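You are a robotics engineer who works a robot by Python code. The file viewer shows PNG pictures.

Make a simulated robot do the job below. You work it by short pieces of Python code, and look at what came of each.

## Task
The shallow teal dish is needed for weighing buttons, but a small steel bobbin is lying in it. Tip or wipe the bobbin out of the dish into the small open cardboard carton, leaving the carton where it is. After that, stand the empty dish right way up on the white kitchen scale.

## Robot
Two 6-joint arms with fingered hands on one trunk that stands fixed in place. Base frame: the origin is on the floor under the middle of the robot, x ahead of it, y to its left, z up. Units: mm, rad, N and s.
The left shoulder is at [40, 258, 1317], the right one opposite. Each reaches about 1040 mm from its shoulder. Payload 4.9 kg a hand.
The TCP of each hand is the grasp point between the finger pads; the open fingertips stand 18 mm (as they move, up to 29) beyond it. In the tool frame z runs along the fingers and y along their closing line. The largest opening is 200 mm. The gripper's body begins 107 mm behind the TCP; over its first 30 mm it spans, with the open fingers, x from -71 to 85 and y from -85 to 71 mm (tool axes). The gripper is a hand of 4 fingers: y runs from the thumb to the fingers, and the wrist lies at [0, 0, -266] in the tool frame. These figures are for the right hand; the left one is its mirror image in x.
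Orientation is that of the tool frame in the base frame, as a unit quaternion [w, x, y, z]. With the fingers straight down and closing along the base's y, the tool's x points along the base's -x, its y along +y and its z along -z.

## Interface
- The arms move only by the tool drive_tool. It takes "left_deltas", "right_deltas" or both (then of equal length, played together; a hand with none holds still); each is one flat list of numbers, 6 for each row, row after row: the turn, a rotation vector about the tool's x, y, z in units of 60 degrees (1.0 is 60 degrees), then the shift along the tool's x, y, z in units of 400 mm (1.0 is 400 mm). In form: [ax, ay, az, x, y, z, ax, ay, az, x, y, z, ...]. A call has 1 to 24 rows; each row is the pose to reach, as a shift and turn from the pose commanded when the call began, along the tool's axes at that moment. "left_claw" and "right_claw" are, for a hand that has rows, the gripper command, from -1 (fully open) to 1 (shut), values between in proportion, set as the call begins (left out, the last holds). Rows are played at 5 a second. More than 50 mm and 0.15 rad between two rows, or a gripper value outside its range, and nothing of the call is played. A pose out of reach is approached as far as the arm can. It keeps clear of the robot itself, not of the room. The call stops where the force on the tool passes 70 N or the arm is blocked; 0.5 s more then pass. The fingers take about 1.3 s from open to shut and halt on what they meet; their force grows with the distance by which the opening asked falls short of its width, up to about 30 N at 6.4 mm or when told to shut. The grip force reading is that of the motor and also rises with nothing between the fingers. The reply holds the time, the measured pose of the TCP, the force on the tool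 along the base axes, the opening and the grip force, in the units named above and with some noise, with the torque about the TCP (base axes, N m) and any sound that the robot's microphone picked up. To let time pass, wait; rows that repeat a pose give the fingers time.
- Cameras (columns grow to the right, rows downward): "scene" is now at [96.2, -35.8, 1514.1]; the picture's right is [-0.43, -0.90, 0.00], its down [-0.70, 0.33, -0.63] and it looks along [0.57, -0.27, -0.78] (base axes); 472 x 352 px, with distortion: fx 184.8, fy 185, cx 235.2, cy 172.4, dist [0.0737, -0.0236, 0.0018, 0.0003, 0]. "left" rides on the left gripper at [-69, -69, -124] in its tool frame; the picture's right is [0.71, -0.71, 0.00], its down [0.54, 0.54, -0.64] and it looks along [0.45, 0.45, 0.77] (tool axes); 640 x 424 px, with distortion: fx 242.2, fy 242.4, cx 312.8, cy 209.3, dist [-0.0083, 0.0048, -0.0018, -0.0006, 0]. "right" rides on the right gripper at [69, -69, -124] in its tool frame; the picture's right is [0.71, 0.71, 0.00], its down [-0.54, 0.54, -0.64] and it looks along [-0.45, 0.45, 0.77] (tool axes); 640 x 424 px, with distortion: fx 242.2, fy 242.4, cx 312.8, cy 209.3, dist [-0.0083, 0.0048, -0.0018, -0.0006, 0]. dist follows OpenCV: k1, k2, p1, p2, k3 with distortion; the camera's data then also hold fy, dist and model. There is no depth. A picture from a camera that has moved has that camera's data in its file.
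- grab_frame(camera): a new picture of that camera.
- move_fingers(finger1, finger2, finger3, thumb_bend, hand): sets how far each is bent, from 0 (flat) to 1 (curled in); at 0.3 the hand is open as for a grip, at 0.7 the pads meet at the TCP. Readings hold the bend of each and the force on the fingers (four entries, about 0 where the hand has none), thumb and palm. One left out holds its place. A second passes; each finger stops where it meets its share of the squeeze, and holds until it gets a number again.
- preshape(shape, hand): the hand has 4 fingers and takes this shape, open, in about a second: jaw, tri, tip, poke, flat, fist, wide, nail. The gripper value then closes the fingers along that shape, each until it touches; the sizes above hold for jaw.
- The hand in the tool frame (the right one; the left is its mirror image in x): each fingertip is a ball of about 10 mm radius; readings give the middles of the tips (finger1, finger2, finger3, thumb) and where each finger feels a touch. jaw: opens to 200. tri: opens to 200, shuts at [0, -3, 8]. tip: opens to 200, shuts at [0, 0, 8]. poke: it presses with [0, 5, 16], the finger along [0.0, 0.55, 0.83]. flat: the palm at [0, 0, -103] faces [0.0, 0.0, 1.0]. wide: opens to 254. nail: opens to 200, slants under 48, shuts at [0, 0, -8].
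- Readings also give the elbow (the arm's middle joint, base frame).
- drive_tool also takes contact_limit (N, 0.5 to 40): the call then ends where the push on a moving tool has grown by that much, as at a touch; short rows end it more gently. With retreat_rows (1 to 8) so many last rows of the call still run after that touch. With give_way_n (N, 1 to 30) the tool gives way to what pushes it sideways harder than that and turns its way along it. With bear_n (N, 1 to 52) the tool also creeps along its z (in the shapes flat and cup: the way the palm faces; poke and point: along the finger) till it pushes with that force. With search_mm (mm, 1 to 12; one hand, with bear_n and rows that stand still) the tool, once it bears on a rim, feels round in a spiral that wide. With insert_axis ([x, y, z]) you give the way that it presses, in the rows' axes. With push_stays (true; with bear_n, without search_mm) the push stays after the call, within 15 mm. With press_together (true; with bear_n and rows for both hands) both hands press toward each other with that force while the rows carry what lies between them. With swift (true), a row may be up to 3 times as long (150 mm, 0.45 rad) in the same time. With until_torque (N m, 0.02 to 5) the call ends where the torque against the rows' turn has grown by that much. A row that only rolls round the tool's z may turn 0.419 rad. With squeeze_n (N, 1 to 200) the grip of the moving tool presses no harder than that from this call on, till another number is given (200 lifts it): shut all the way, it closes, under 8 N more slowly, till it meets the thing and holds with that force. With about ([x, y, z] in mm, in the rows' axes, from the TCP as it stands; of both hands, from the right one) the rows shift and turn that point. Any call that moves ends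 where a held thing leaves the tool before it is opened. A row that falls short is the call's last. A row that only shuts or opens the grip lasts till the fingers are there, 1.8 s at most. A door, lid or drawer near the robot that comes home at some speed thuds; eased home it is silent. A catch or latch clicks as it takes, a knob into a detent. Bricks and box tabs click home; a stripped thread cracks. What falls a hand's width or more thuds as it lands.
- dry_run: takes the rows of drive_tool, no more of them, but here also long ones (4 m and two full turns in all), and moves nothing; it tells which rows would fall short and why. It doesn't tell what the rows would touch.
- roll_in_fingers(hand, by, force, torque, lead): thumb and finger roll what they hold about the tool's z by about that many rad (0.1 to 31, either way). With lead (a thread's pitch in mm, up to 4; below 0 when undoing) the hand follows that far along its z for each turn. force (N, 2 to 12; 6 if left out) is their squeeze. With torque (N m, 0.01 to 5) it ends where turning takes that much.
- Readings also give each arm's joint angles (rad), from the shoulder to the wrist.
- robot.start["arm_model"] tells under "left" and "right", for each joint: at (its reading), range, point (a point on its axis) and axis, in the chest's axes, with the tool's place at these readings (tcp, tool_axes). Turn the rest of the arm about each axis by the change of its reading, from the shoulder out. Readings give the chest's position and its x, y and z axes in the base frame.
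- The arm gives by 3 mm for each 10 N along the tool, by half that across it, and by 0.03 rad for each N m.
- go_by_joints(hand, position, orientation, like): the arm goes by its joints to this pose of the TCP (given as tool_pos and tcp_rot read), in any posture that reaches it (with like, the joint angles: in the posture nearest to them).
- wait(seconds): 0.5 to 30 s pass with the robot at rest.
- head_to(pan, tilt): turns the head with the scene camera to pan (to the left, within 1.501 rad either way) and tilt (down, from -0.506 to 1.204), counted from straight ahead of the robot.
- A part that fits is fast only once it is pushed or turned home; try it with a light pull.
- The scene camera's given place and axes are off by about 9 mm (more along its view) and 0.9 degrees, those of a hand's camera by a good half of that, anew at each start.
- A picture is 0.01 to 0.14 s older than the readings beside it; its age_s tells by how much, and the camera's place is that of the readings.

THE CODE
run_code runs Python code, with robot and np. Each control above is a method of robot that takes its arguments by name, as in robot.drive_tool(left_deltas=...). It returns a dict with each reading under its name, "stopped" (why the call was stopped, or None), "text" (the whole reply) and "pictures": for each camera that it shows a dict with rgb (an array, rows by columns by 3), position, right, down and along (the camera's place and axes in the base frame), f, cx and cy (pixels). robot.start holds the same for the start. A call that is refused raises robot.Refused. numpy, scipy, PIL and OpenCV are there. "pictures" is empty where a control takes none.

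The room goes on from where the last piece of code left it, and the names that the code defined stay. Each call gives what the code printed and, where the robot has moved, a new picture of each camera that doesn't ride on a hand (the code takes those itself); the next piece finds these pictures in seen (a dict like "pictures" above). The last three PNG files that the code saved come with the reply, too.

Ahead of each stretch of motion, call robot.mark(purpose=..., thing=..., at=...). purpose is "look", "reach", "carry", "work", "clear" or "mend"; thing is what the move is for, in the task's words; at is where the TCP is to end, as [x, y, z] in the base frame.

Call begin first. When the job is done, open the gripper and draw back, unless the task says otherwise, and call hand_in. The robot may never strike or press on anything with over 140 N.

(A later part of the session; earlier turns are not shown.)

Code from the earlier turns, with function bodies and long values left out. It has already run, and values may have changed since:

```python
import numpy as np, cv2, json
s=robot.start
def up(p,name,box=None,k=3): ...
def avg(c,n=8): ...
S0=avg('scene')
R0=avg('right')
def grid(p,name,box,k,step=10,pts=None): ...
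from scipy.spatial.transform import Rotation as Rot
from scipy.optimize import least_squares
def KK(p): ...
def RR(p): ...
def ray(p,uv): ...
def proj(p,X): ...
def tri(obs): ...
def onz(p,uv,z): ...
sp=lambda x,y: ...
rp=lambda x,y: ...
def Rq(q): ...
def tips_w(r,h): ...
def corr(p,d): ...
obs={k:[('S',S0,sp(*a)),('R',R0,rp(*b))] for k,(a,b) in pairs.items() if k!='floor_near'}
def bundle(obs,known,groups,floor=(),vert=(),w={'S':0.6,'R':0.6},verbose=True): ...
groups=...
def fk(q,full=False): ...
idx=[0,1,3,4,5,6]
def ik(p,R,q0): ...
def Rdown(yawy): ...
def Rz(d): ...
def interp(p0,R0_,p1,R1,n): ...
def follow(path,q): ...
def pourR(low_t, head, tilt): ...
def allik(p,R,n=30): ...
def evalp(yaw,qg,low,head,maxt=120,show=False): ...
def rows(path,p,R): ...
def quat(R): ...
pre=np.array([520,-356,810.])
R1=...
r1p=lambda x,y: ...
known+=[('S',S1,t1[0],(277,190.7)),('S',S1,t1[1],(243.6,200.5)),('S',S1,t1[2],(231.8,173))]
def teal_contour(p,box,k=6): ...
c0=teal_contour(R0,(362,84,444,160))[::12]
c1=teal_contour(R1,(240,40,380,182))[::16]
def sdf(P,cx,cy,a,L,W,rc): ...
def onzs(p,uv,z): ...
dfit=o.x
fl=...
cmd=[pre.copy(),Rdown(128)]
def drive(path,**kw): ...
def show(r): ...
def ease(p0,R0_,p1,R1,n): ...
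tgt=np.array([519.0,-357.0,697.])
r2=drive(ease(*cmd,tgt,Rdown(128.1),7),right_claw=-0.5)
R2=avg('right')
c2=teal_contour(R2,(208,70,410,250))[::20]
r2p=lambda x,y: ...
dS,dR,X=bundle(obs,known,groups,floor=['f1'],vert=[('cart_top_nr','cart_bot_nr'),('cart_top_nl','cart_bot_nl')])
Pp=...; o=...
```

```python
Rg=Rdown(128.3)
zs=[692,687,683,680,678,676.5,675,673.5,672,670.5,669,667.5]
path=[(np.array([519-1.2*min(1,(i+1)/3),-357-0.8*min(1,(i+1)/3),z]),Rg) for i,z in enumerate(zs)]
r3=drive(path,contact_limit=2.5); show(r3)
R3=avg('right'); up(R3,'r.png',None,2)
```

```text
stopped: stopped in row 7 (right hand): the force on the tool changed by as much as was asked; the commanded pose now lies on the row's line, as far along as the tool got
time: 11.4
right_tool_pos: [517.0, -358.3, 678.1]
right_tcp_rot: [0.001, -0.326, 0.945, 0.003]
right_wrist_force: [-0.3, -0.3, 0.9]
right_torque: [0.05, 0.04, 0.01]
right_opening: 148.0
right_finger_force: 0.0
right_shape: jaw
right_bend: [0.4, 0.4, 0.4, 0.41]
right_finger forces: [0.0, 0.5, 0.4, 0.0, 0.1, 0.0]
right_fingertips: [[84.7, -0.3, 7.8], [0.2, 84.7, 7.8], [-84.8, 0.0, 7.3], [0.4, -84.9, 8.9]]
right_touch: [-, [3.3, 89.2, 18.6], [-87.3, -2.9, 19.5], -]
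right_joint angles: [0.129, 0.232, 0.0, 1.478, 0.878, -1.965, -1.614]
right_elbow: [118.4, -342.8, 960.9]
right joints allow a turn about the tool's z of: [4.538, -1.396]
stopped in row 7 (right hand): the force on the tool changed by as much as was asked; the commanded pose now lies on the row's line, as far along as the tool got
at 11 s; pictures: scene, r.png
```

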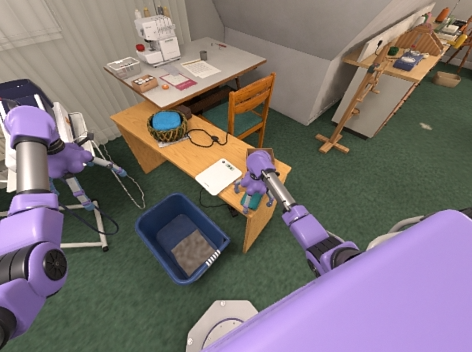

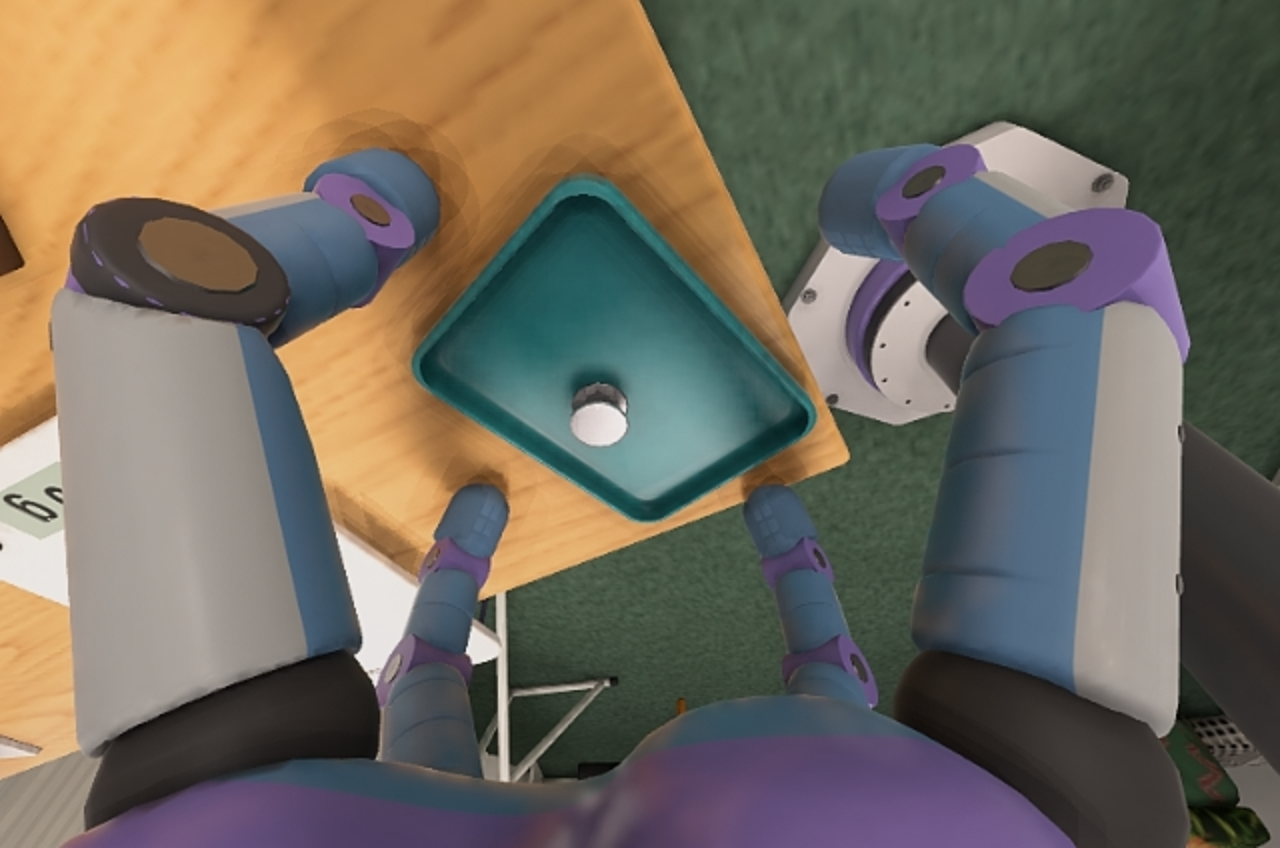

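```python
r4=drive([(cmd[0]+[0,0,0.5],cmd[1])],right_claw=1,squeeze_n=7.5); show(r4)
R4=avg('right'); up(R4,'r.png',None,2)
```

```text
stopped: None
time: 14.5
right_tool_pos: [516.9, -360.1, 679.3]
right_tcp_rot: [-0.002, -0.326, 0.945, 0.001]
right_wrist_force: [-4.7, -2.7, 0.5]
right_torque: [-0.03, 0.07, -0.01]
right_opening: 114.1
right_finger_force: 6.9
right_shape: jaw
right_bend: [0.51, 0.52, 0.54, 0.42]
right_finger forces: [5.3, 8.6, 4.1, 0.0, 7.5, 0.0]
right_fingertips: [[57.9, 0.1, 7.4], [0.6, 54.7, 7.9], [-49.8, 0.3, 7.4], [0.3, -80.1, 8.6]]
right_touch: [[57.1, -5.4, 19.4], [0.5, 48.0, 10.9], [-43.1, 0.2, 7.0], [0.3, -73.0, 8.0]]
right_joint angles: [0.129, 0.232, 0.0, 1.48, 0.878, -1.972, -1.609]
right_elbow: [118.4, -342.8, 960.9]
right joints allow a turn about the tool's z of: [4.538, -1.396]
at 15 s; pictures: scene, r.png
```

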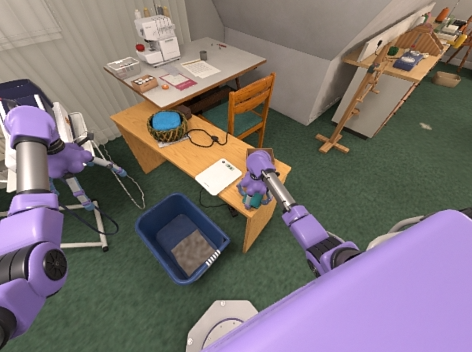

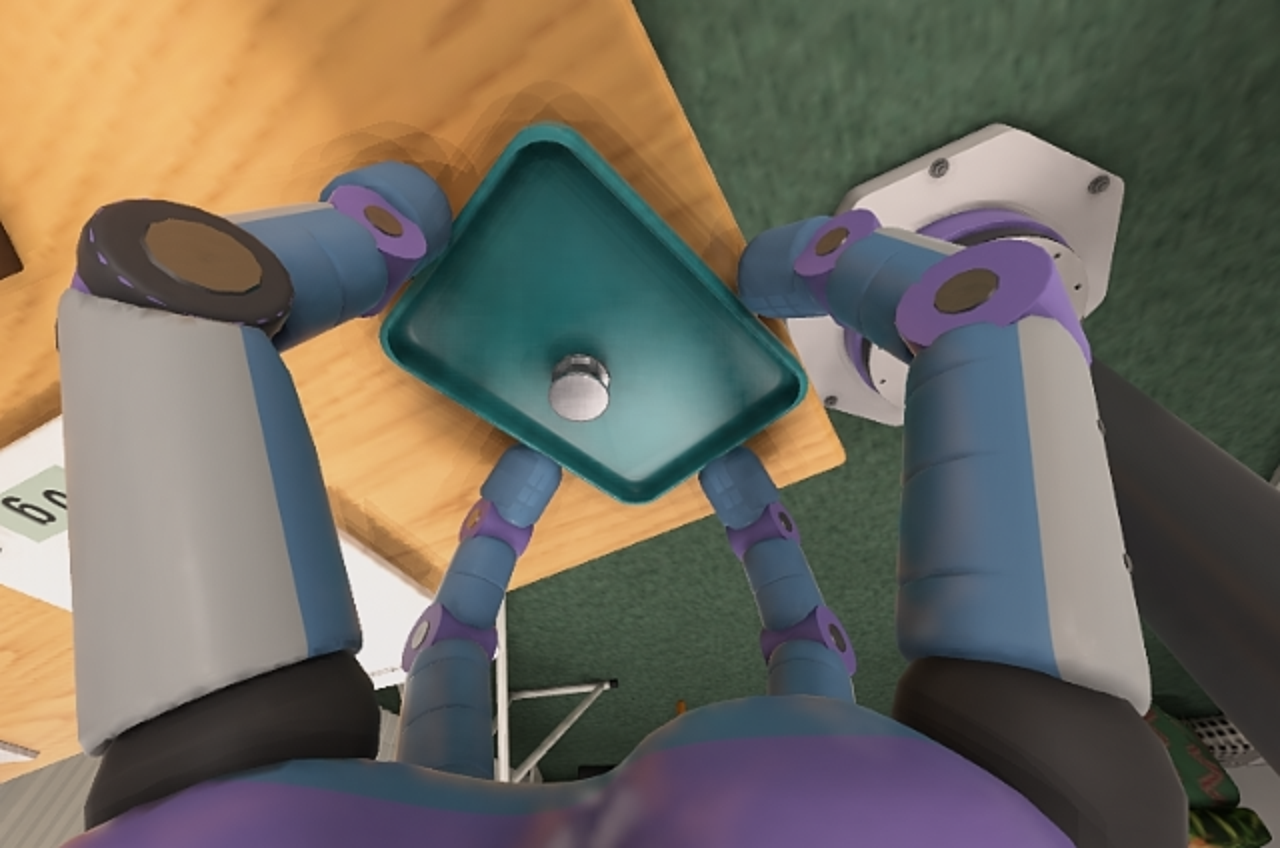

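```python
robot.mark(purpose='carry',thing='teal dish with the bobbin',at=[517,-358,712])
pc=cmd[0].copy()
r5=drive([(pc+[0,0,z],cmd[1]) for z in [2,5,10,17,25,33]]); show(r5)
R5=avg('right'); up(R5,'r.png',None,2)
```

```text
stopped: None
time: 16.1
right_tool_pos: [517.1, -358.3, 712.6]
right_tcp_rot: [0.002, -0.326, 0.945, 0.001]
right_wrist_force: [-0.4, -0.9, -1.0]
right_torque: [0.02, 0.01, 0.01]
right_opening: 113.5
right_finger_force: 7.7
right_shape: jaw
right_bend: [0.52, 0.52, 0.54, 0.42]
right_finger forces: [3.7, 7.1, 5.7, 0.0, 7.7, 0.1]
right_fingertips: [[54.5, 1.7, 8.3], [-0.4, 54.4, 8.3], [-51.5, 0.2, 8.0], [0.1, -80.4, 8.2]]
right_touch: [[46.9, 1.7, 8.1], [-0.2, 47.5, 7.4], [-42.3, -0.4, 8.3], [-0.2, -72.4, 7.9]]
right_joint angles: [0.127, 0.248, 0.0, 1.564, 0.958, -2.084, -1.529]
right_elbow: [120.6, -347.3, 964.9]
right joints allow a turn about the tool's z of: [4.538, -1.396]
at 16 s; pictures: scene, r.png
```

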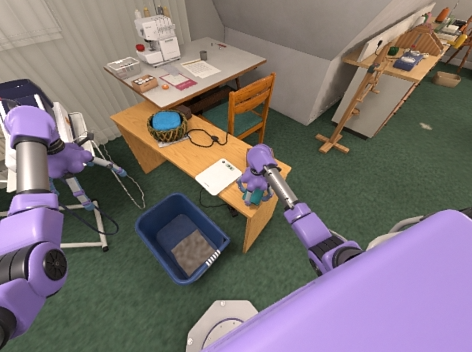

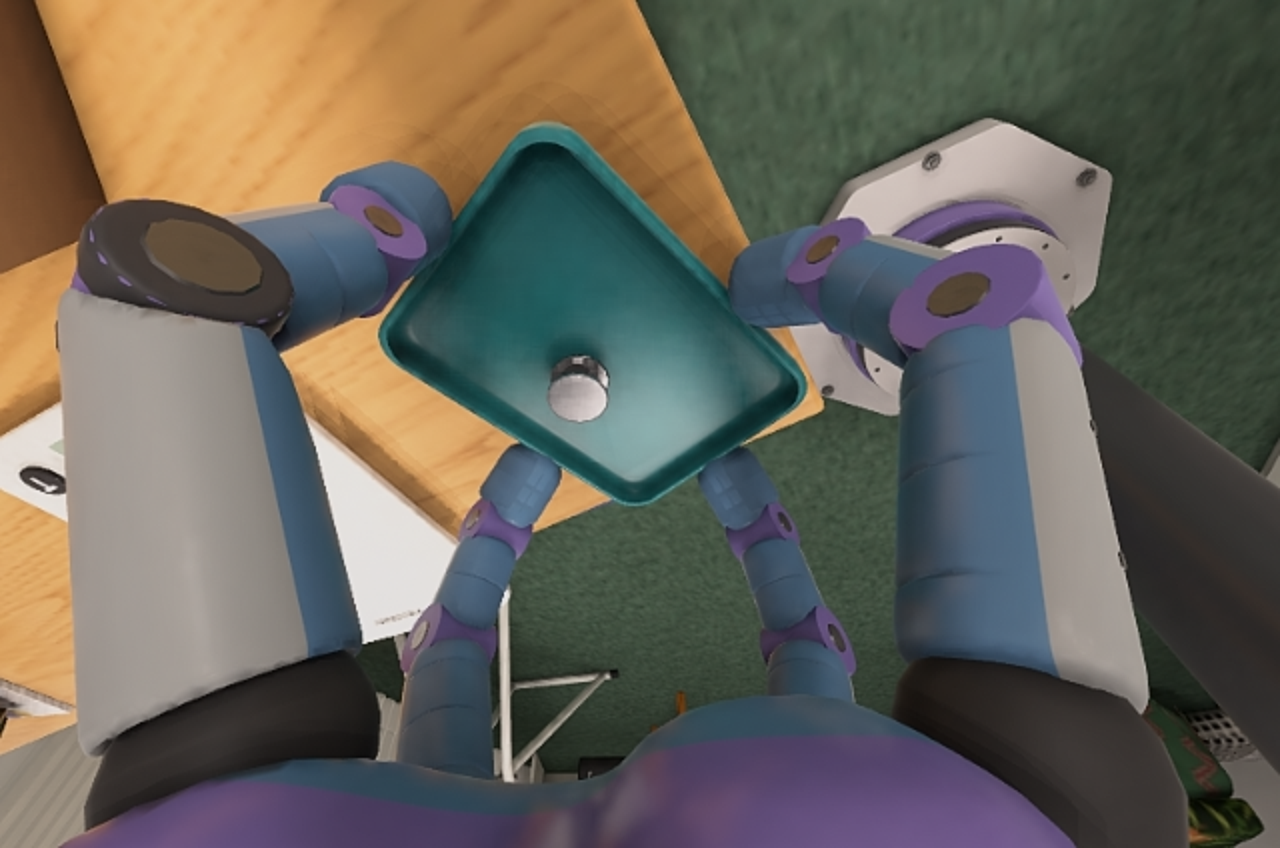

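```python
def toolcam(p,r):
    q=corr(p,dR); R=Rq(r['right_tcp_rot']); t=np.array(r['right_tool_pos'])
    q['position']=R.T@(q['position']-t)
    for k in ['right','down','along']: q[k]=R.T@q[k]
    return q
T5=toolcam(R5,r5)
c5=teal_contour(R5,(180,52,412,262))[::20]
Pp=onzs(T5,c5,8.); o=least_squares(lambda x:sdf(Pp,*x),[0,-13,np.pi/2,121,92,13],loss='cauchy',f_scale=.5); dt=o.x; print('dish in tool',dt,np.degrees(dt[2]))
print('bobbin',onzs(T5,[(289,197)],4.))
for uv in [(479,146.5),(411.5,124)]:
    o_,d_=ray(T5,uv); print('f1 joint',o_+d_*(-11-o_[1])/d_[1])
# carton with known desk level
import copy
DESK=659.3
for nm,p in [('S0',corr(S0,dS)),('R0',corr(R0,dR))]:
    print(nm,[onz(p,[uv for c,pp,uv in obs[k] if c==nm[0]][0],DESK+79).round().tolist() for k in groups[1]])
print([X[k].round().tolist() for k in groups[1]])
print('R3 carton foot',onz(corr(R3,dR),(11.3,132),DESK), 'R3 desk corner',onz(corr(R3,dR),(425,230),DESK))
```

```text
dish in tool [  6.038 -11.152   1.543 121.258  90.191  12.077] 88.41114305639464
bobbin [[ -5.082 -12.765   4.   ]]
f1 joint [ 86.896 -11.    -52.454]
f1 joint [ 76.453 -11.    -15.195]
S0 [[634.0, -553.0, 738.0], [698.0, -414.0, 738.0], [789.0, -466.0, 738.0], [728.0, -599.0, 738.0]]
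R0 [[631.0, -554.0, 738.0], [692.0, -422.0, 738.0], [790.0, -466.0, 738.0], [728.0, -600.0, 738.0]]
[[633.0, -554.0, 736.0], [695.0, -420.0, 736.0], [792.0, -466.0, 736.0], [730.0, -601.0, 736.0]]
R3 carton foot [ 692.545 -419.455  659.3  ] R3 desk corner [ 428.374 -307.271  659.3  ]
at 16 s; pictures: none, as the robot has not moved
```

```python
from scipy.interpolate import PchipInterpolator as PC
CC=np.array([711.,-510.]); CA=np.radians(65); RIM=739.; cor=np.array([43,44,8.])
HEAD=-25; hv=np.array([np.cos(np.radians(HEAD)),np.sin(np.radians(HEAD)),0]); lv=np.array([-hv[1],hv[0],0])
sph=[]
for d,rad in [((1,0),54.5),((0,1),54.4),((-1,0),51.5),((0,-1),80.4)]:
    d=np.array(d); k=rad-54.5
    pts=np.array([[rad,8],[77+0.7*k,-15],[87+0.35*k,-52],[60,-112]])
    for a,b in zip(pts[:-1],pts[1:]):
        for t in np.linspace(0,1,5): u=a+(b-a)*t; sph.append([*(d*u[0]),u[1],13])
for z,rad in [(-135,72),(-190,45),(-266,62)]: sph.append([0,0,z,rad])
sph.append([75,-75,-132,25])
for u in np.linspace(-1,1,7):
    for a,b in [(u,1),(u,-1),(1,u),(-1,u)]: sph.append([2+42*a,-12.5+57*b,13,6])
sph=np.array(sph)
def clear(p,R):
    W=p+sph[:,:3]@R.T; sd=sdf(W,*CC,CA,148,108,0.1); dz=W[:,2]-RIM
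    d=np.hypot(sd,np.maximum(dz,0))-sph[:,3]
    return round(d.min()),int(d.argmin()),round((W[:,2]-sph[:,3]).min()-DESK)
def Rp(head,tilt): return pourR(45,head,tilt)[0]
w=cmd[1]@np.array([1,1,0]); h0=np.degrees(np.arctan2(-w[1],-w[0])); cs=cmd[0]+cmd[1]@cor; rel=cs-np.r_[CC,0]
print(h0,cs,rel@hv,rel@lv)
# key frames: row, along, lateral, corner z, heading, tilt
K=np.array([[0,rel@hv,rel@lv,cs[2],h0,0],[4,rel@hv+30,(rel@lv)*.85,757,h0-3,1],[8,-165,(rel@lv)*.45,783,-17,5],[12,-65,3,785,-24,12],[16,-14,0,780,HEAD,22]])
f=PC(K[:,0],K[:,1:])
def mk(v):
    R=Rp(v[3],v[4]); return (np.r_[CC,v[2]]+hv*v[0]+lv*v[1]-R@cor,R)
pathA=[mk(f(i)) for i in range(1,17)]
K2=np.array([[0,-14,0,780,HEAD,22],[4,0,0,776,HEAD,38],[10,4,0,772,HEAD,68],[14,4,0,774,HEAD,86],[18,4,0,780,HEAD,100],[22,4,0,790,HEAD,112]])
f2=PC(K2[:,0],K2[:,1:]); pathB=[mk(f2(i)) for i in range(1,23)]
Q,E=follow(pathA+pathB,np.array(r5['right_joint angles'])); pp=cmd[0]
for (p,R),q,e in zip(pathA+pathB,Q,E):
    print(p.round(),round(np.linalg.norm(p-pp)),q[idx].round(2),e.round(1),clear(p,R),fk(q,True)[2][5].round()); pp=p
print(robot.dry_run(right_deltas=rows(pathA+pathB[2::3],*cmd))['text'])
```

```text
-6.933691374833548 [ 456.016 -350.121  703.656] -298.6613579502765 37.13893878343844
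[ 519. -360.  728.] 17 [ 0.13  0.26  1.59  1.   -2.14 -1.48] 0.0 (86, 49, 48) [ 519. -360.  994.]
[ 524. -365.  743.] 16 [ 0.15  0.28  1.61  1.04 -2.18 -1.44] 0.0 (82, 49, 62) [ 523. -365. 1008.]
[ 532. -372.  756.] 16 [ 0.17  0.29  1.61  1.07 -2.21 -1.41] 0.0 (77, 49, 75) [ 529. -371. 1021.]
[ 541. -379.  766.] 16 [ 0.2   0.31  1.6   1.1  -2.22 -1.38] 0.0 (70, 65, 85) [ 537. -378. 1032.]
[ 556. -391.  776.] 21 [ 0.24  0.33  1.57  1.11 -2.22 -1.37] 0.0 (56, 65, 94) [ 549. -389. 1041.]
[ 578. -407.  785.] 29 [ 0.29  0.35  1.5   1.1  -2.19 -1.38] 0.0 (40, 65, 103) [ 567. -405. 1050.]
[ 603. -426.  792.] 32 [ 0.36  0.36  1.42  1.07 -2.14 -1.41] 0.0 (37, 45, 109) [ 586. -422. 1057.]
[ 626. -444.  796.] 29 [ 0.42  0.37  1.34  1.03 -2.08 -1.44] 0.0 (42, 81, 113) [ 604. -437. 1061.]
[ 648. -460.  799.] 27 [ 0.47  0.38  1.26  0.98 -2.01 -1.47] 0.0 (43, 70, 113) [ 620. -451. 1063.]
[ 670. -478.  801.] 28 [ 0.53  0.38  1.17  0.93 -1.94 -1.51] 0.0 (42, 74, 114) [ 635. -464. 1064.]
[ 690. -493.  803.] 26 [ 0.58  0.38  1.1   0.87 -1.86 -1.54] 0.0 (37, 0, 114) [ 648. -475. 1065.]
[ 707. -504.  806.] 20 [ 0.61  0.38  1.04  0.82 -1.78 -1.57] 0.0 (36, 88, 115) [ 656. -482. 1066.]
[ 720. -512.  807.] 16 [ 0.63  0.38  1.01  0.77 -1.72 -1.6 ] 0.0 (35, 88, 114) [ 661. -485. 1065.]
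[ 731. -519.  809.] 14 [ 0.64  0.38  0.99  0.73 -1.65 -1.63] 0.0 (38, 88, 113) [ 663. -487. 1064.]
[ 741. -524.  810.] 11 [ 0.64  0.38  0.99  0.7  -1.59 -1.65] 0.0 (44, 88, 112) [ 661. -487. 1061.]
[ 747. -528.  810.] 7 [ 0.62  0.38  1.01  0.66 -1.53 -1.66] 0.0 (48, 0, 110) [ 657. -486. 1057.]
[ 749. -529.  813.] 3 [ 0.57  0.38  1.07  0.63 -1.47 -1.66] 0.0 (48, 0, 109) [ 645. -480. 1052.]
[ 751. -529.  815.] 3 [ 0.52  0.39  1.13  0.59 -1.4  -1.66] 0.0 (48, 0, 108) [ 632. -474. 1046.]
[ 751. -530.  818.] 3 [ 0.47  0.39  1.2   0.54 -1.33 -1.66] 0.0 (48, 0, 107) [ 618. -467. 1039.]
[ 750. -529.  820.] 3 [ 0.41  0.39  1.26  0.49 -1.25 -1.65] 0.0 (48, 2, 106) [ 602. -460. 1030.]
[ 748. -528.  823.] 4 [ 0.35  0.39  1.31  0.41 -1.16 -1.63] 0.0 (48, 3, 105) [ 585. -452. 1018.]
[ 745. -527.  825.] 4 [ 0.29  0.39  1.36  0.32 -1.05 -1.61] 0.0 (46, 4, 105) [ 567. -444. 1004.]
[ 741. -525.  827.] 4 [ 0.23  0.39  1.4   0.21 -0.94 -1.58] 0.0 (44, 4, 104) [ 550. -436.  988.]
[ 737. -523.  829.] 5 [ 0.18  0.38  1.43  0.08 -0.82 -1.53] 0.0 (42, 4, 104) [ 533. -428.  970.]
[ 733. -521.  831.] 5 [ 0.14  0.36  1.44 -0.09 -0.71 -1.45] 0.0 (40, 4, 104) [ 518. -421.  951.]
[ 728. -519.  832.] 5 [ 0.1   0.35  1.44 -0.28 -0.61 -1.34] 0.0 (39, 4, 104) [ 505. -415.  932.]
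[ 724. -517.  833.] 5 [ 0.08  0.33  1.43 -0.51 -0.52 -1.17] 0.0 (37, 4, 104) [ 494. -410.  912.]
[ 719. -515.  834.] 5 [ 0.06  0.32  1.4  -0.81 -0.46 -0.93] 0.0 (34, 9, 105) [ 484. -405.  893.]
[ 715. -513.  835.] 5 [ 0.05  0.3   1.37 -1.14 -0.43 -0.64] 0.0 (30, 9, 106) [ 477. -401.  873.]
[ 711. -511.  836.] 5 [ 0.04  0.29  1.33 -1.46 -0.44 -0.34] 0.0 (26, 9, 106) [ 471. -399.  855.]
[ 707. -509.  837.] 4 [ 0.04  0.27  1.29 -1.7  -0.49 -0.08] 0.0 (23, 9, 103) [ 466. -397.  838.]
[ 704. -507.  837.] 4 [ 0.05  0.26  1.24 -1.89 -0.55  0.12] 0.0 (21, 9, 98) [ 463. -395.  822.]
[ 701. -506.  838.] 4 [ 0.06  0.25  1.19 -2.02 -0.63  0.28] 0.0 (19, 9, 86) [ 461. -394.  807.]
[ 698. -504.  839.] 4 [ 0.07  0.24  1.14 -2.11 -0.71  0.41] 0.0 (18, 9, 72) [ 460. -394.  793.]
[ 695. -503.  840.] 3 [ 0.09  0.23  1.08 -2.18 -0.8   0.52] 0.0 (16, 9, 58) [ 460. -394.  780.]
[ 692. -502.  841.] 3 [ 0.12  0.22  1.02 -2.23 -0.89  0.61] 0.0 (16, 9, 46) [ 460. -394.  767.]
[ 689. -501.  843.] 3 [ 0.14  0.22  0.95 -2.26 -0.99  0.69] 0.0 (15, 9, 34) [ 462. -395.  755.]
[ 687. -499.  844.] 3 [ 0.17  0.21  0.89 -2.28 -1.08  0.76] 0.0 (16, 9, 23) [ 463. -395.  745.]
every row is in reach
right fingertips at the last pose, as now bent (base frame): [[693.0, -541.0, 810.0], [725.0, -472.0, 811.0], [702.0, -464.0, 881.0], [656.0, -545.0, 901.0]]
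at 16 s; pictures: scene
```

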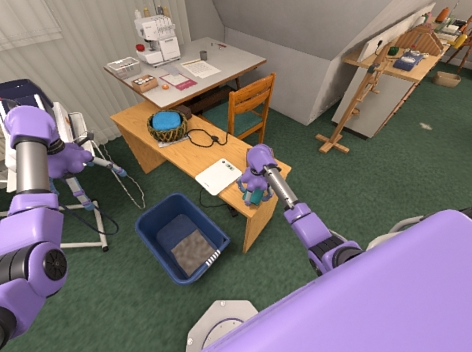

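```python
HEAD=-34; hv=np.array([np.cos(np.radians(HEAD)),np.sin(np.radians(HEAD)),0]); lv=np.array([-hv[1],hv[0],0])
K=np.array([[0,rel@hv,rel@lv,cs[2],h0,0],[4,rel@hv+30,(rel@lv)*.85,757,h0-4,1],[8,-165,(rel@lv)*.45,783,-21,5],[12,-65,0,783,-31,12],[16,-12,0,776,HEAD,22]])
f=PC(K[:,0],K[:,1:]); pathA=[mk(f(i)) for i in range(1,17)]
K2=np.array([[0,-12,0,776,HEAD,22],[4,0,0,770,HEAD,36],[10,4,0,767,HEAD,60],[16,4,0,772,HEAD,82],[22,4,0,781,HEAD,100]])
f2=PC(K2[:,0],K2[:,1:]); pathB=[mk(f2(i)) for i in range(1,23)]
Q,E=follow(pathA+pathB,np.array(r5['right_joint angles']))
cl=[clear(*a) for a in pathA+pathB]
print(E.max(),np.abs(np.diff(Q,axis=0)).max(0),Q[:,3].min(),min(c[0] for c in cl),min(c[2] for c in cl))
assert E.max()<1 and min(c[0] for c in cl)>12
robot.mark(purpose='carry',thing='teal dish with the bobbin, to the carton',at=pathA[-1][0].tolist())
r6=drive(pathA); show(r6)
R6=avg('right'); S6=avg('scene'); up(R6,'r.png',None,2)
def cartpts(z): 
    u=np.array([np.cos(CA),np.sin(CA)]);v=np.array([-u[1],u[0]])
    return [np.r_[CC+a*74*u+b*54*v,z] for a in(-1,1) for b in (-1,1)]+[np.r_[CC,z]]
grid(R6,'r.png',(0,0,640,424),2,step=40,pts=proj(corr(R6,dR),cartpts(RIM)))
grid(S6,'s.png',(185,95,315,215),8,pts=proj(corr(S6,dS),cartpts(RIM)))
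```

```text
0.001008155720801823 [0.066 0.019 0.    0.087 0.182 0.078 0.16 ] 0.9634087136448395 19 48
stopped: None
time: 19.7
right_tool_pos: [749.2, -530.0, 809.4]
right_tcp_rot: [0.145, -0.096, 0.977, -0.124]
right_wrist_force: [-0.2, 0.4, -0.8]
right_torque: [0.04, 0.03, 0.0]
right_opening: 114.1
right_finger_force: 7.6
right_shape: jaw
right_bend: [0.52, 0.52, 0.54, 0.42]
right_finger forces: [3.5, 7.6, 5.9, 0.1, 7.4, 0.1]
right_fingertips: [[54.5, 1.3, 8.5], [-0.4, 54.4, 8.3], [-50.7, 1.2, 8.5], [-0.1, -80.6, 8.6]]
right_touch: [[47.1, 0.8, 7.9], [-0.4, 47.1, 8.4], [-42.7, 1.6, 7.9], [0.4, -73.1, 7.8]]
right_joint angles: [0.644, 0.353, 0.0, 0.974, 0.574, -1.539, -1.494]
right_elbow: [277.3, -388.0, 1059.0]
right joints allow a turn about the tool's z of: [4.363, -1.396]
at 20 s; pictures: scene, r.png, s.png
```

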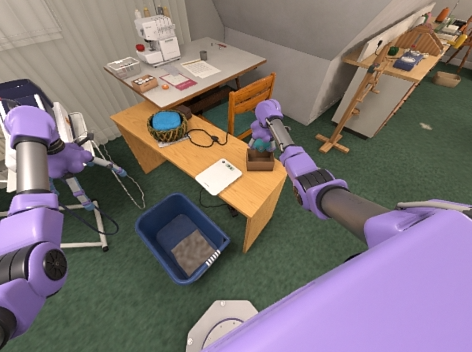

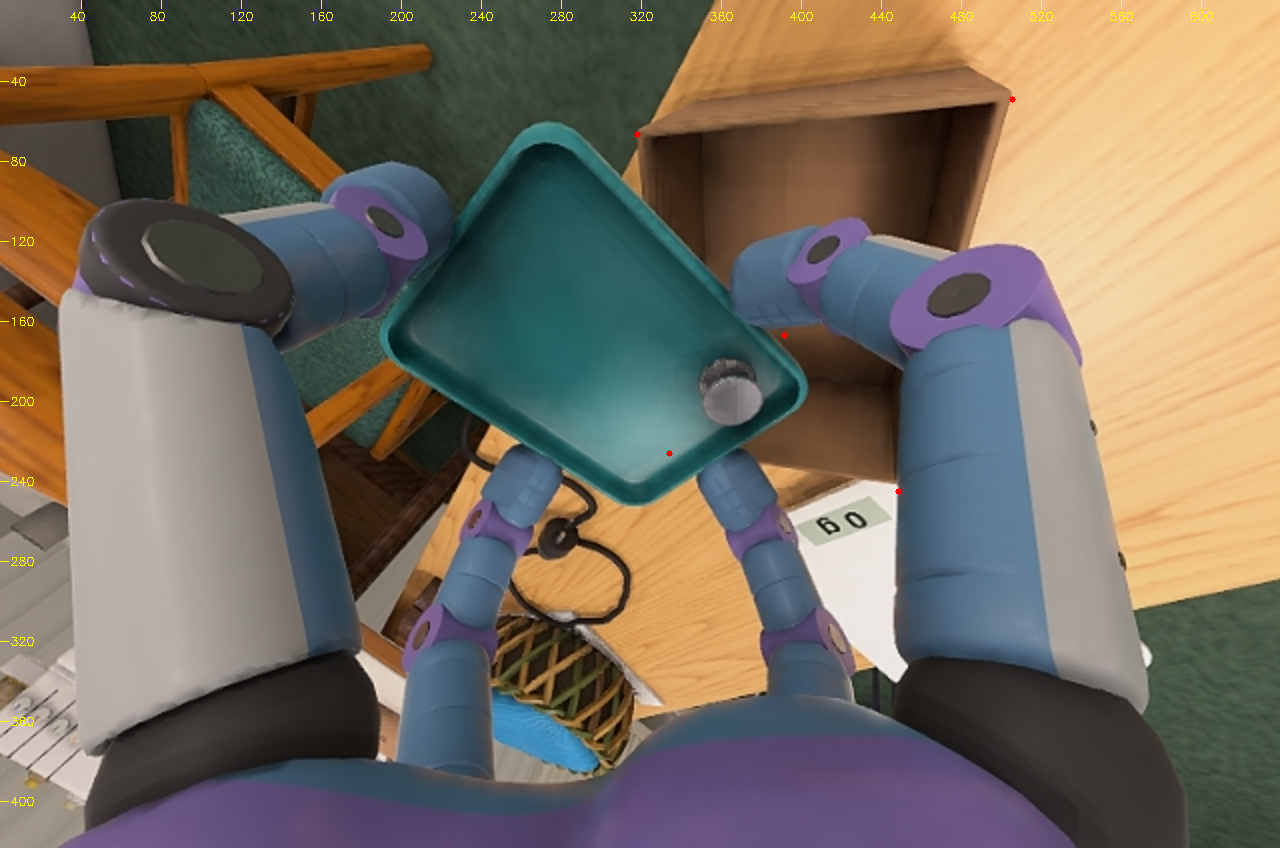

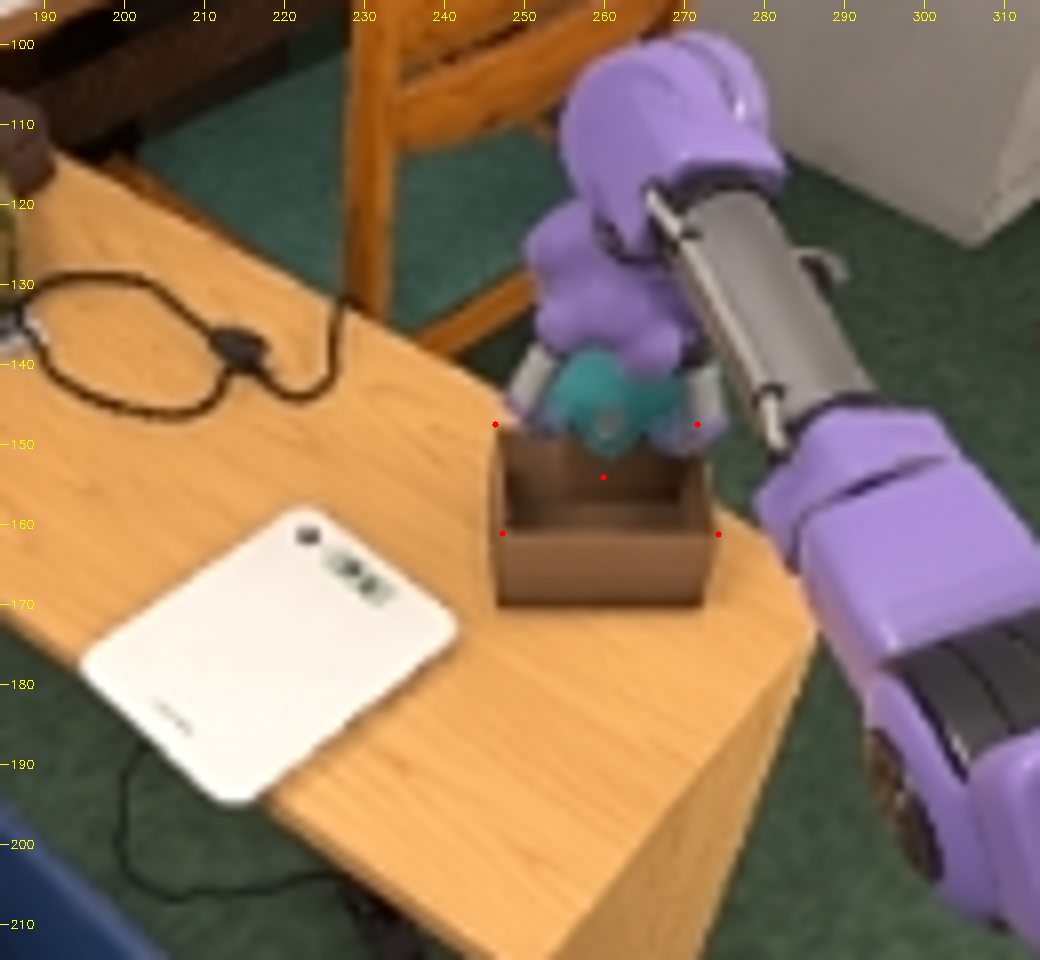

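```python
K2=np.array([[0,-12,0,776,HEAD,22],[4,4,0,769,HEAD,37],[10,12,0,765,HEAD,62],[16,12,0,771,HEAD,84],[22,12,0,780,HEAD,102]])
f2=PC(K2[:,0],K2[:,1:]); pathB=[mk(f2(i)) for i in range(1,23)]
cl=[clear(*a) for a in pathB]; print([c[0] for c in cl],cl[-1]); assert min(c[0] for c in cl)>12
robot.mark(purpose='work',thing='tip the bobbin out of the dish into the carton',at=pathB[15][0].tolist())
r7=drive(pathB[:16]); show(r7)
R7=avg('right',3); S7=avg('scene'); up(R7,'r.png',None,2); grid(S7,'s.png',(185,95,315,215),8)
```

```text
[43, 41, 39, 38, 38, 38, 38, 37, 36, 35, 34, 33, 32, 30, 28, 25, 23, 21, 20, 18, 17, 16] (16, 9, 62)
stopped: None
time: 23.3
right_tool_pos: [720.2, -512.9, 834.5]
right_tcp_rot: [0.517, -0.074, 0.738, -0.428]
right_wrist_force: [-0.2, 0.1, -1.1]
right_torque: [0.01, 0.01, 0.0]
right_opening: 114.0
right_finger_force: 8.1
right_shape: jaw
right_bend: [0.52, 0.52, 0.54, 0.42]
right_finger forces: [3.7, 7.6, 5.7, 0.0, 7.2, 0.0]
right_fingertips: [[54.5, 1.3, 8.5], [-0.4, 54.4, 8.3], [-50.0, 0.6, 7.4], [-0.1, -80.6, 8.6]]
right_touch: [[47.6, 1.2, 8.7], [0.1, 47.2, 7.3], [-43.6, 1.0, 7.6], [0.0, -72.8, 8.3]]
right_joint angles: [0.117, 0.209, 0.0, 1.281, -1.29, -0.614, -0.473]
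right_elbow: [114.3, -335.6, 957.8]
right joints allow a turn about the tool's z of: [3.491, -2.443]
at 23 s; pictures: scene, r.png, s.png
```

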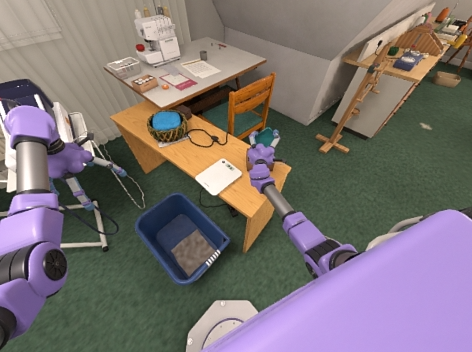

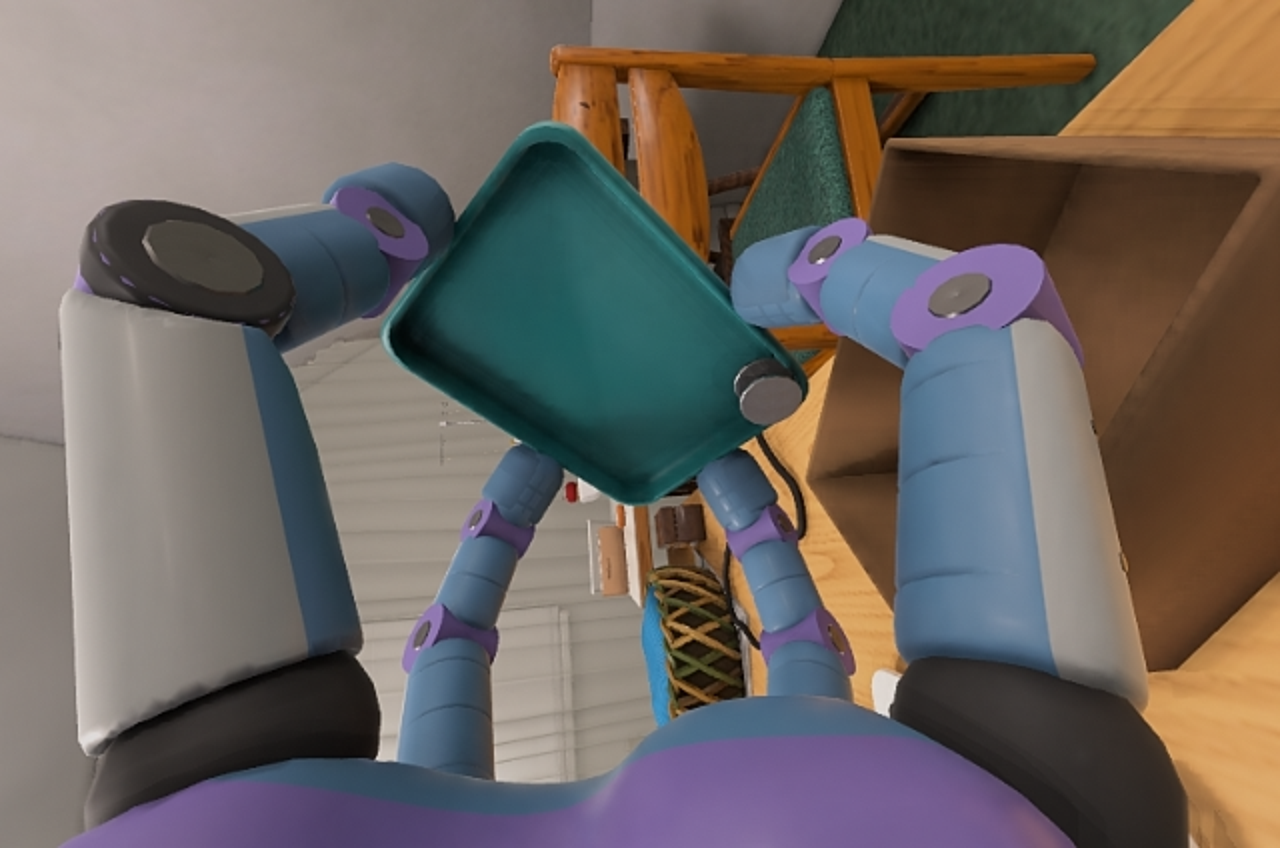

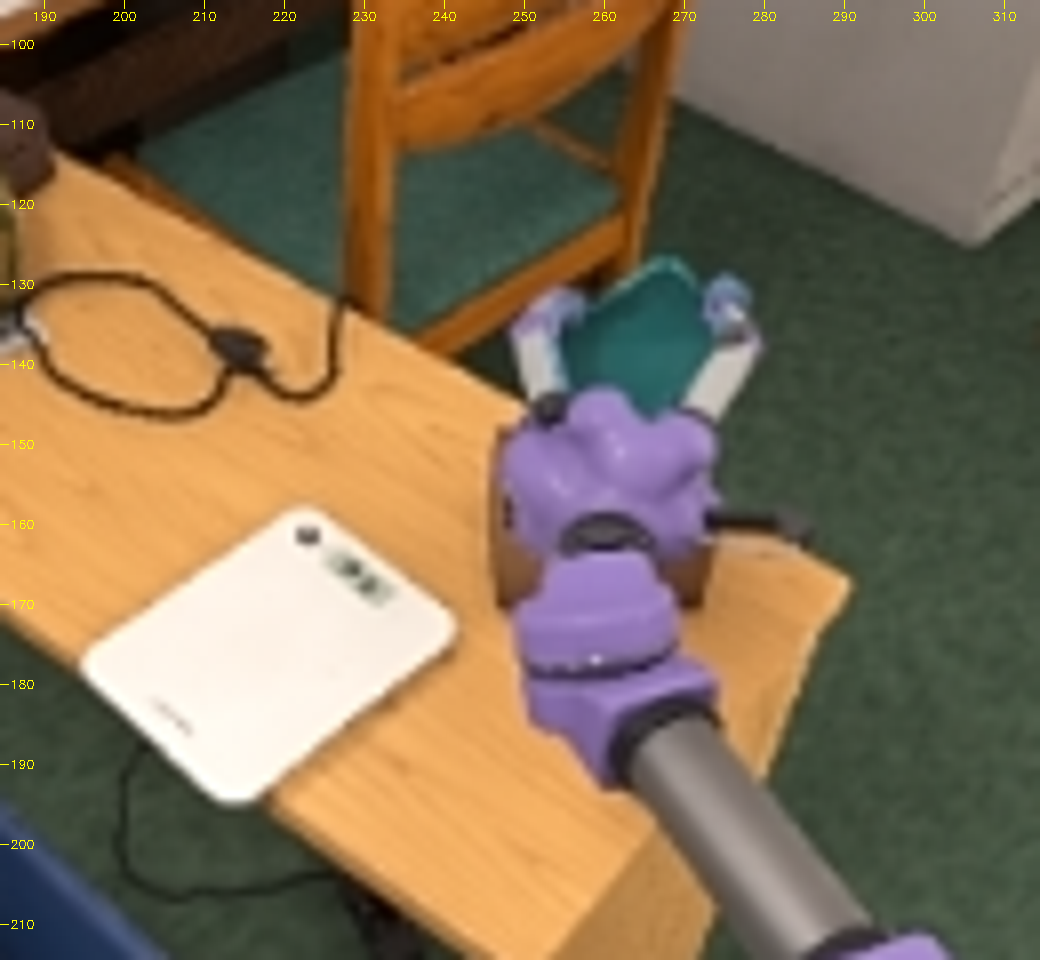

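```python
robot.mark(purpose='work',thing='tip the bobbin out of the dish into the carton',at=pathB[-1][0].tolist())
r8=drive(pathB[16:]); show(r8)
R8=avg('right',3); up(R8,'r.png',None,2)
```

```text
stopped: None
time: 25.0
right_tool_pos: [705.5, -504.2, 841.0]
right_tcp_rot: [0.601, -0.063, 0.624, -0.496]
right_wrist_force: [1.4, -0.3, 0.5]
right_torque: [0.02, 0.02, -0.02]
right_opening: 114.0
right_finger_force: 7.4
right_shape: jaw
right_bend: [0.52, 0.52, 0.54, 0.42]
right_finger forces: [3.6, 7.7, 5.5, 0.0, 7.1, 0.0]
right_fingertips: [[54.5, 1.3, 8.5], [-0.4, 54.4, 8.3], [-50.0, 0.6, 7.4], [-0.1, -80.6, 8.6]]
right_touch: [[47.4, 1.0, 8.3], [-0.3, 46.6, 8.2], [-43.2, 0.8, 6.3], [0.6, -73.2, 8.0]]
right_joint angles: [0.166, 0.168, 0.0, 1.025, -1.99, -0.89, 0.316]
right_elbow: [136.2, -319.3, 959.5]
right joints allow a turn about the tool's z of: [2.618, -3.316]
at 25 s; pictures: scene, r.png
```

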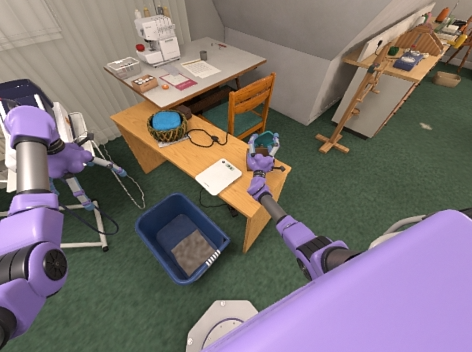

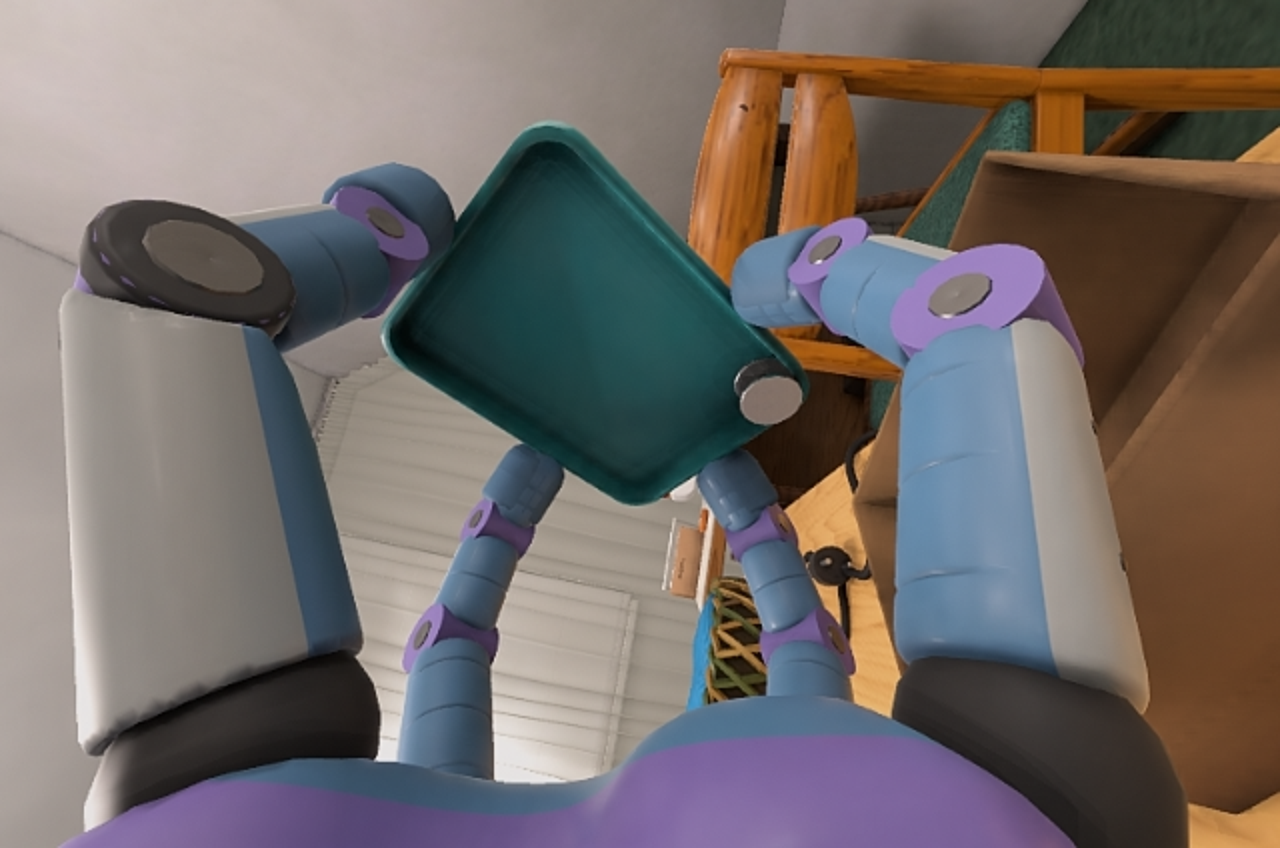

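```python
S8=avg('scene')
def circ(p,C,rad):
    q=corr(p,dS); v=C-q['position']; v/=np.linalg.norm(v); a=np.cross(v,[0,0,1]);a/=np.linalg.norm(a);b=np.cross(v,a)
    return proj(q,[C]+[C+rad*(a*np.cos(t)+b*np.sin(t)) for t in np.linspace(0,6.28,24)])
def wc(r): return np.array(r['right_tool_pos'])+Rq(r['right_tcp_rot'])@[0,0,-266]
grid(S0,'s0.png',(290,20,410,130),8,pts=circ(S0,wc(s),62))
grid(S8,'s.png',(215,115,325,235),8,pts=circ(S8,wc(r8),62))
grid(S6,'s6.png',(225,85,335,195),8,pts=circ(S6,wc(r6),62))
def deskd(W):  # signed distance to the desk block
    d=W[:,:2]-[428.4,-306.5]; a=-(d@[0.897,0.442]); b=-(d@[0.442,-0.897]); c=W[:,2]-DESK
    q=np.c_[a,b,c]; return np.linalg.norm(np.maximum(q,0),axis=1)+np.minimum(q.max(1),0)
q8=np.array(r8['right_joint angles']); cpos=np.r_[CC,0]+hv*12
for head in [-34,-25,-15,-5,5]:
  for tilt in [112,118,124]:
    for z in np.arange(780,880,5):
        R=Rp(head,tilt); p=cpos+[0,0,z]-R@cor; W=p+sph[:,:3]@R.T
        if clear(p,R)[0]>=14 and (deskd(W)-sph[:,3]).min()>=18: break
    q,e=ik(p,R,q8); print(head,tilt,z,clear(p,R)[:2],(deskd(W)-sph[:,3]).min().round(),q[idx].round(2),e.round(1))
```

```text
-34 112 790 (15, 26) 23.0 [ 0.25  0.16  0.8  -2.13 -1.18  0.62] 0.0
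-34 118 815 (30, 27) 19.0 [ 0.28  0.16  0.74 -2.15 -1.31  0.72] 0.0
-34 124 845 (43, 60) 21.0 [ 0.31  0.16  0.71 -2.15 -1.44  0.79] 0.0
-25 112 790 (15, 11) 23.0 [ 0.2   0.22  0.85 -2.29 -1.09  0.78] 0.0
-25 118 815 (32, 11) 19.0 [ 0.23  0.22  0.8  -2.29 -1.23  0.86] 0.0
-25 124 845 (44, 60) 21.0 [ 0.26  0.22  0.76 -2.28 -1.36  0.93] 0.0
-15 112 790 (15, 11) 32.0 [ 0.17  0.29  0.85 -2.48 -1.06  1.02] 0.0
-15 118 810 (25, 12) 22.0 [ 0.22  0.28  0.76 -2.45 -1.23  1.1 ] 0.0
-15 124 840 (39, 60) 21.0 [ 0.25  0.28  0.72 -2.42 -1.37  1.16] 0.0
-5 112 790 (14, 12) 47.0 [ 0.2   0.35  0.77 -2.66 -1.12  1.31] 0.0
-5 118 800 (15, 13) 29.0 [ 0.29  0.33  0.58 -2.61 -1.37  1.4 ] 0.0
-5 124 825 (24, 60) 22.0 [ 0.36  0.32  0.47 -2.54 -1.55  1.47] 0.0
5 112 790 (16, 60) 61.0 [ 0.28  0.4   0.6  -2.82 -1.29  1.6 ] 0.0
5 118 805 (15, 60) 48.0 [ 0.4   0.38  0.38 -2.73 -1.55  1.68] 0.0
5 124 825 (16, 60) 36.0 [ 0.52  0.37  0.17 -2.62 -1.79  1.77] 4.8
at 25 s; pictures: s0.png, s.png, s6.png
```

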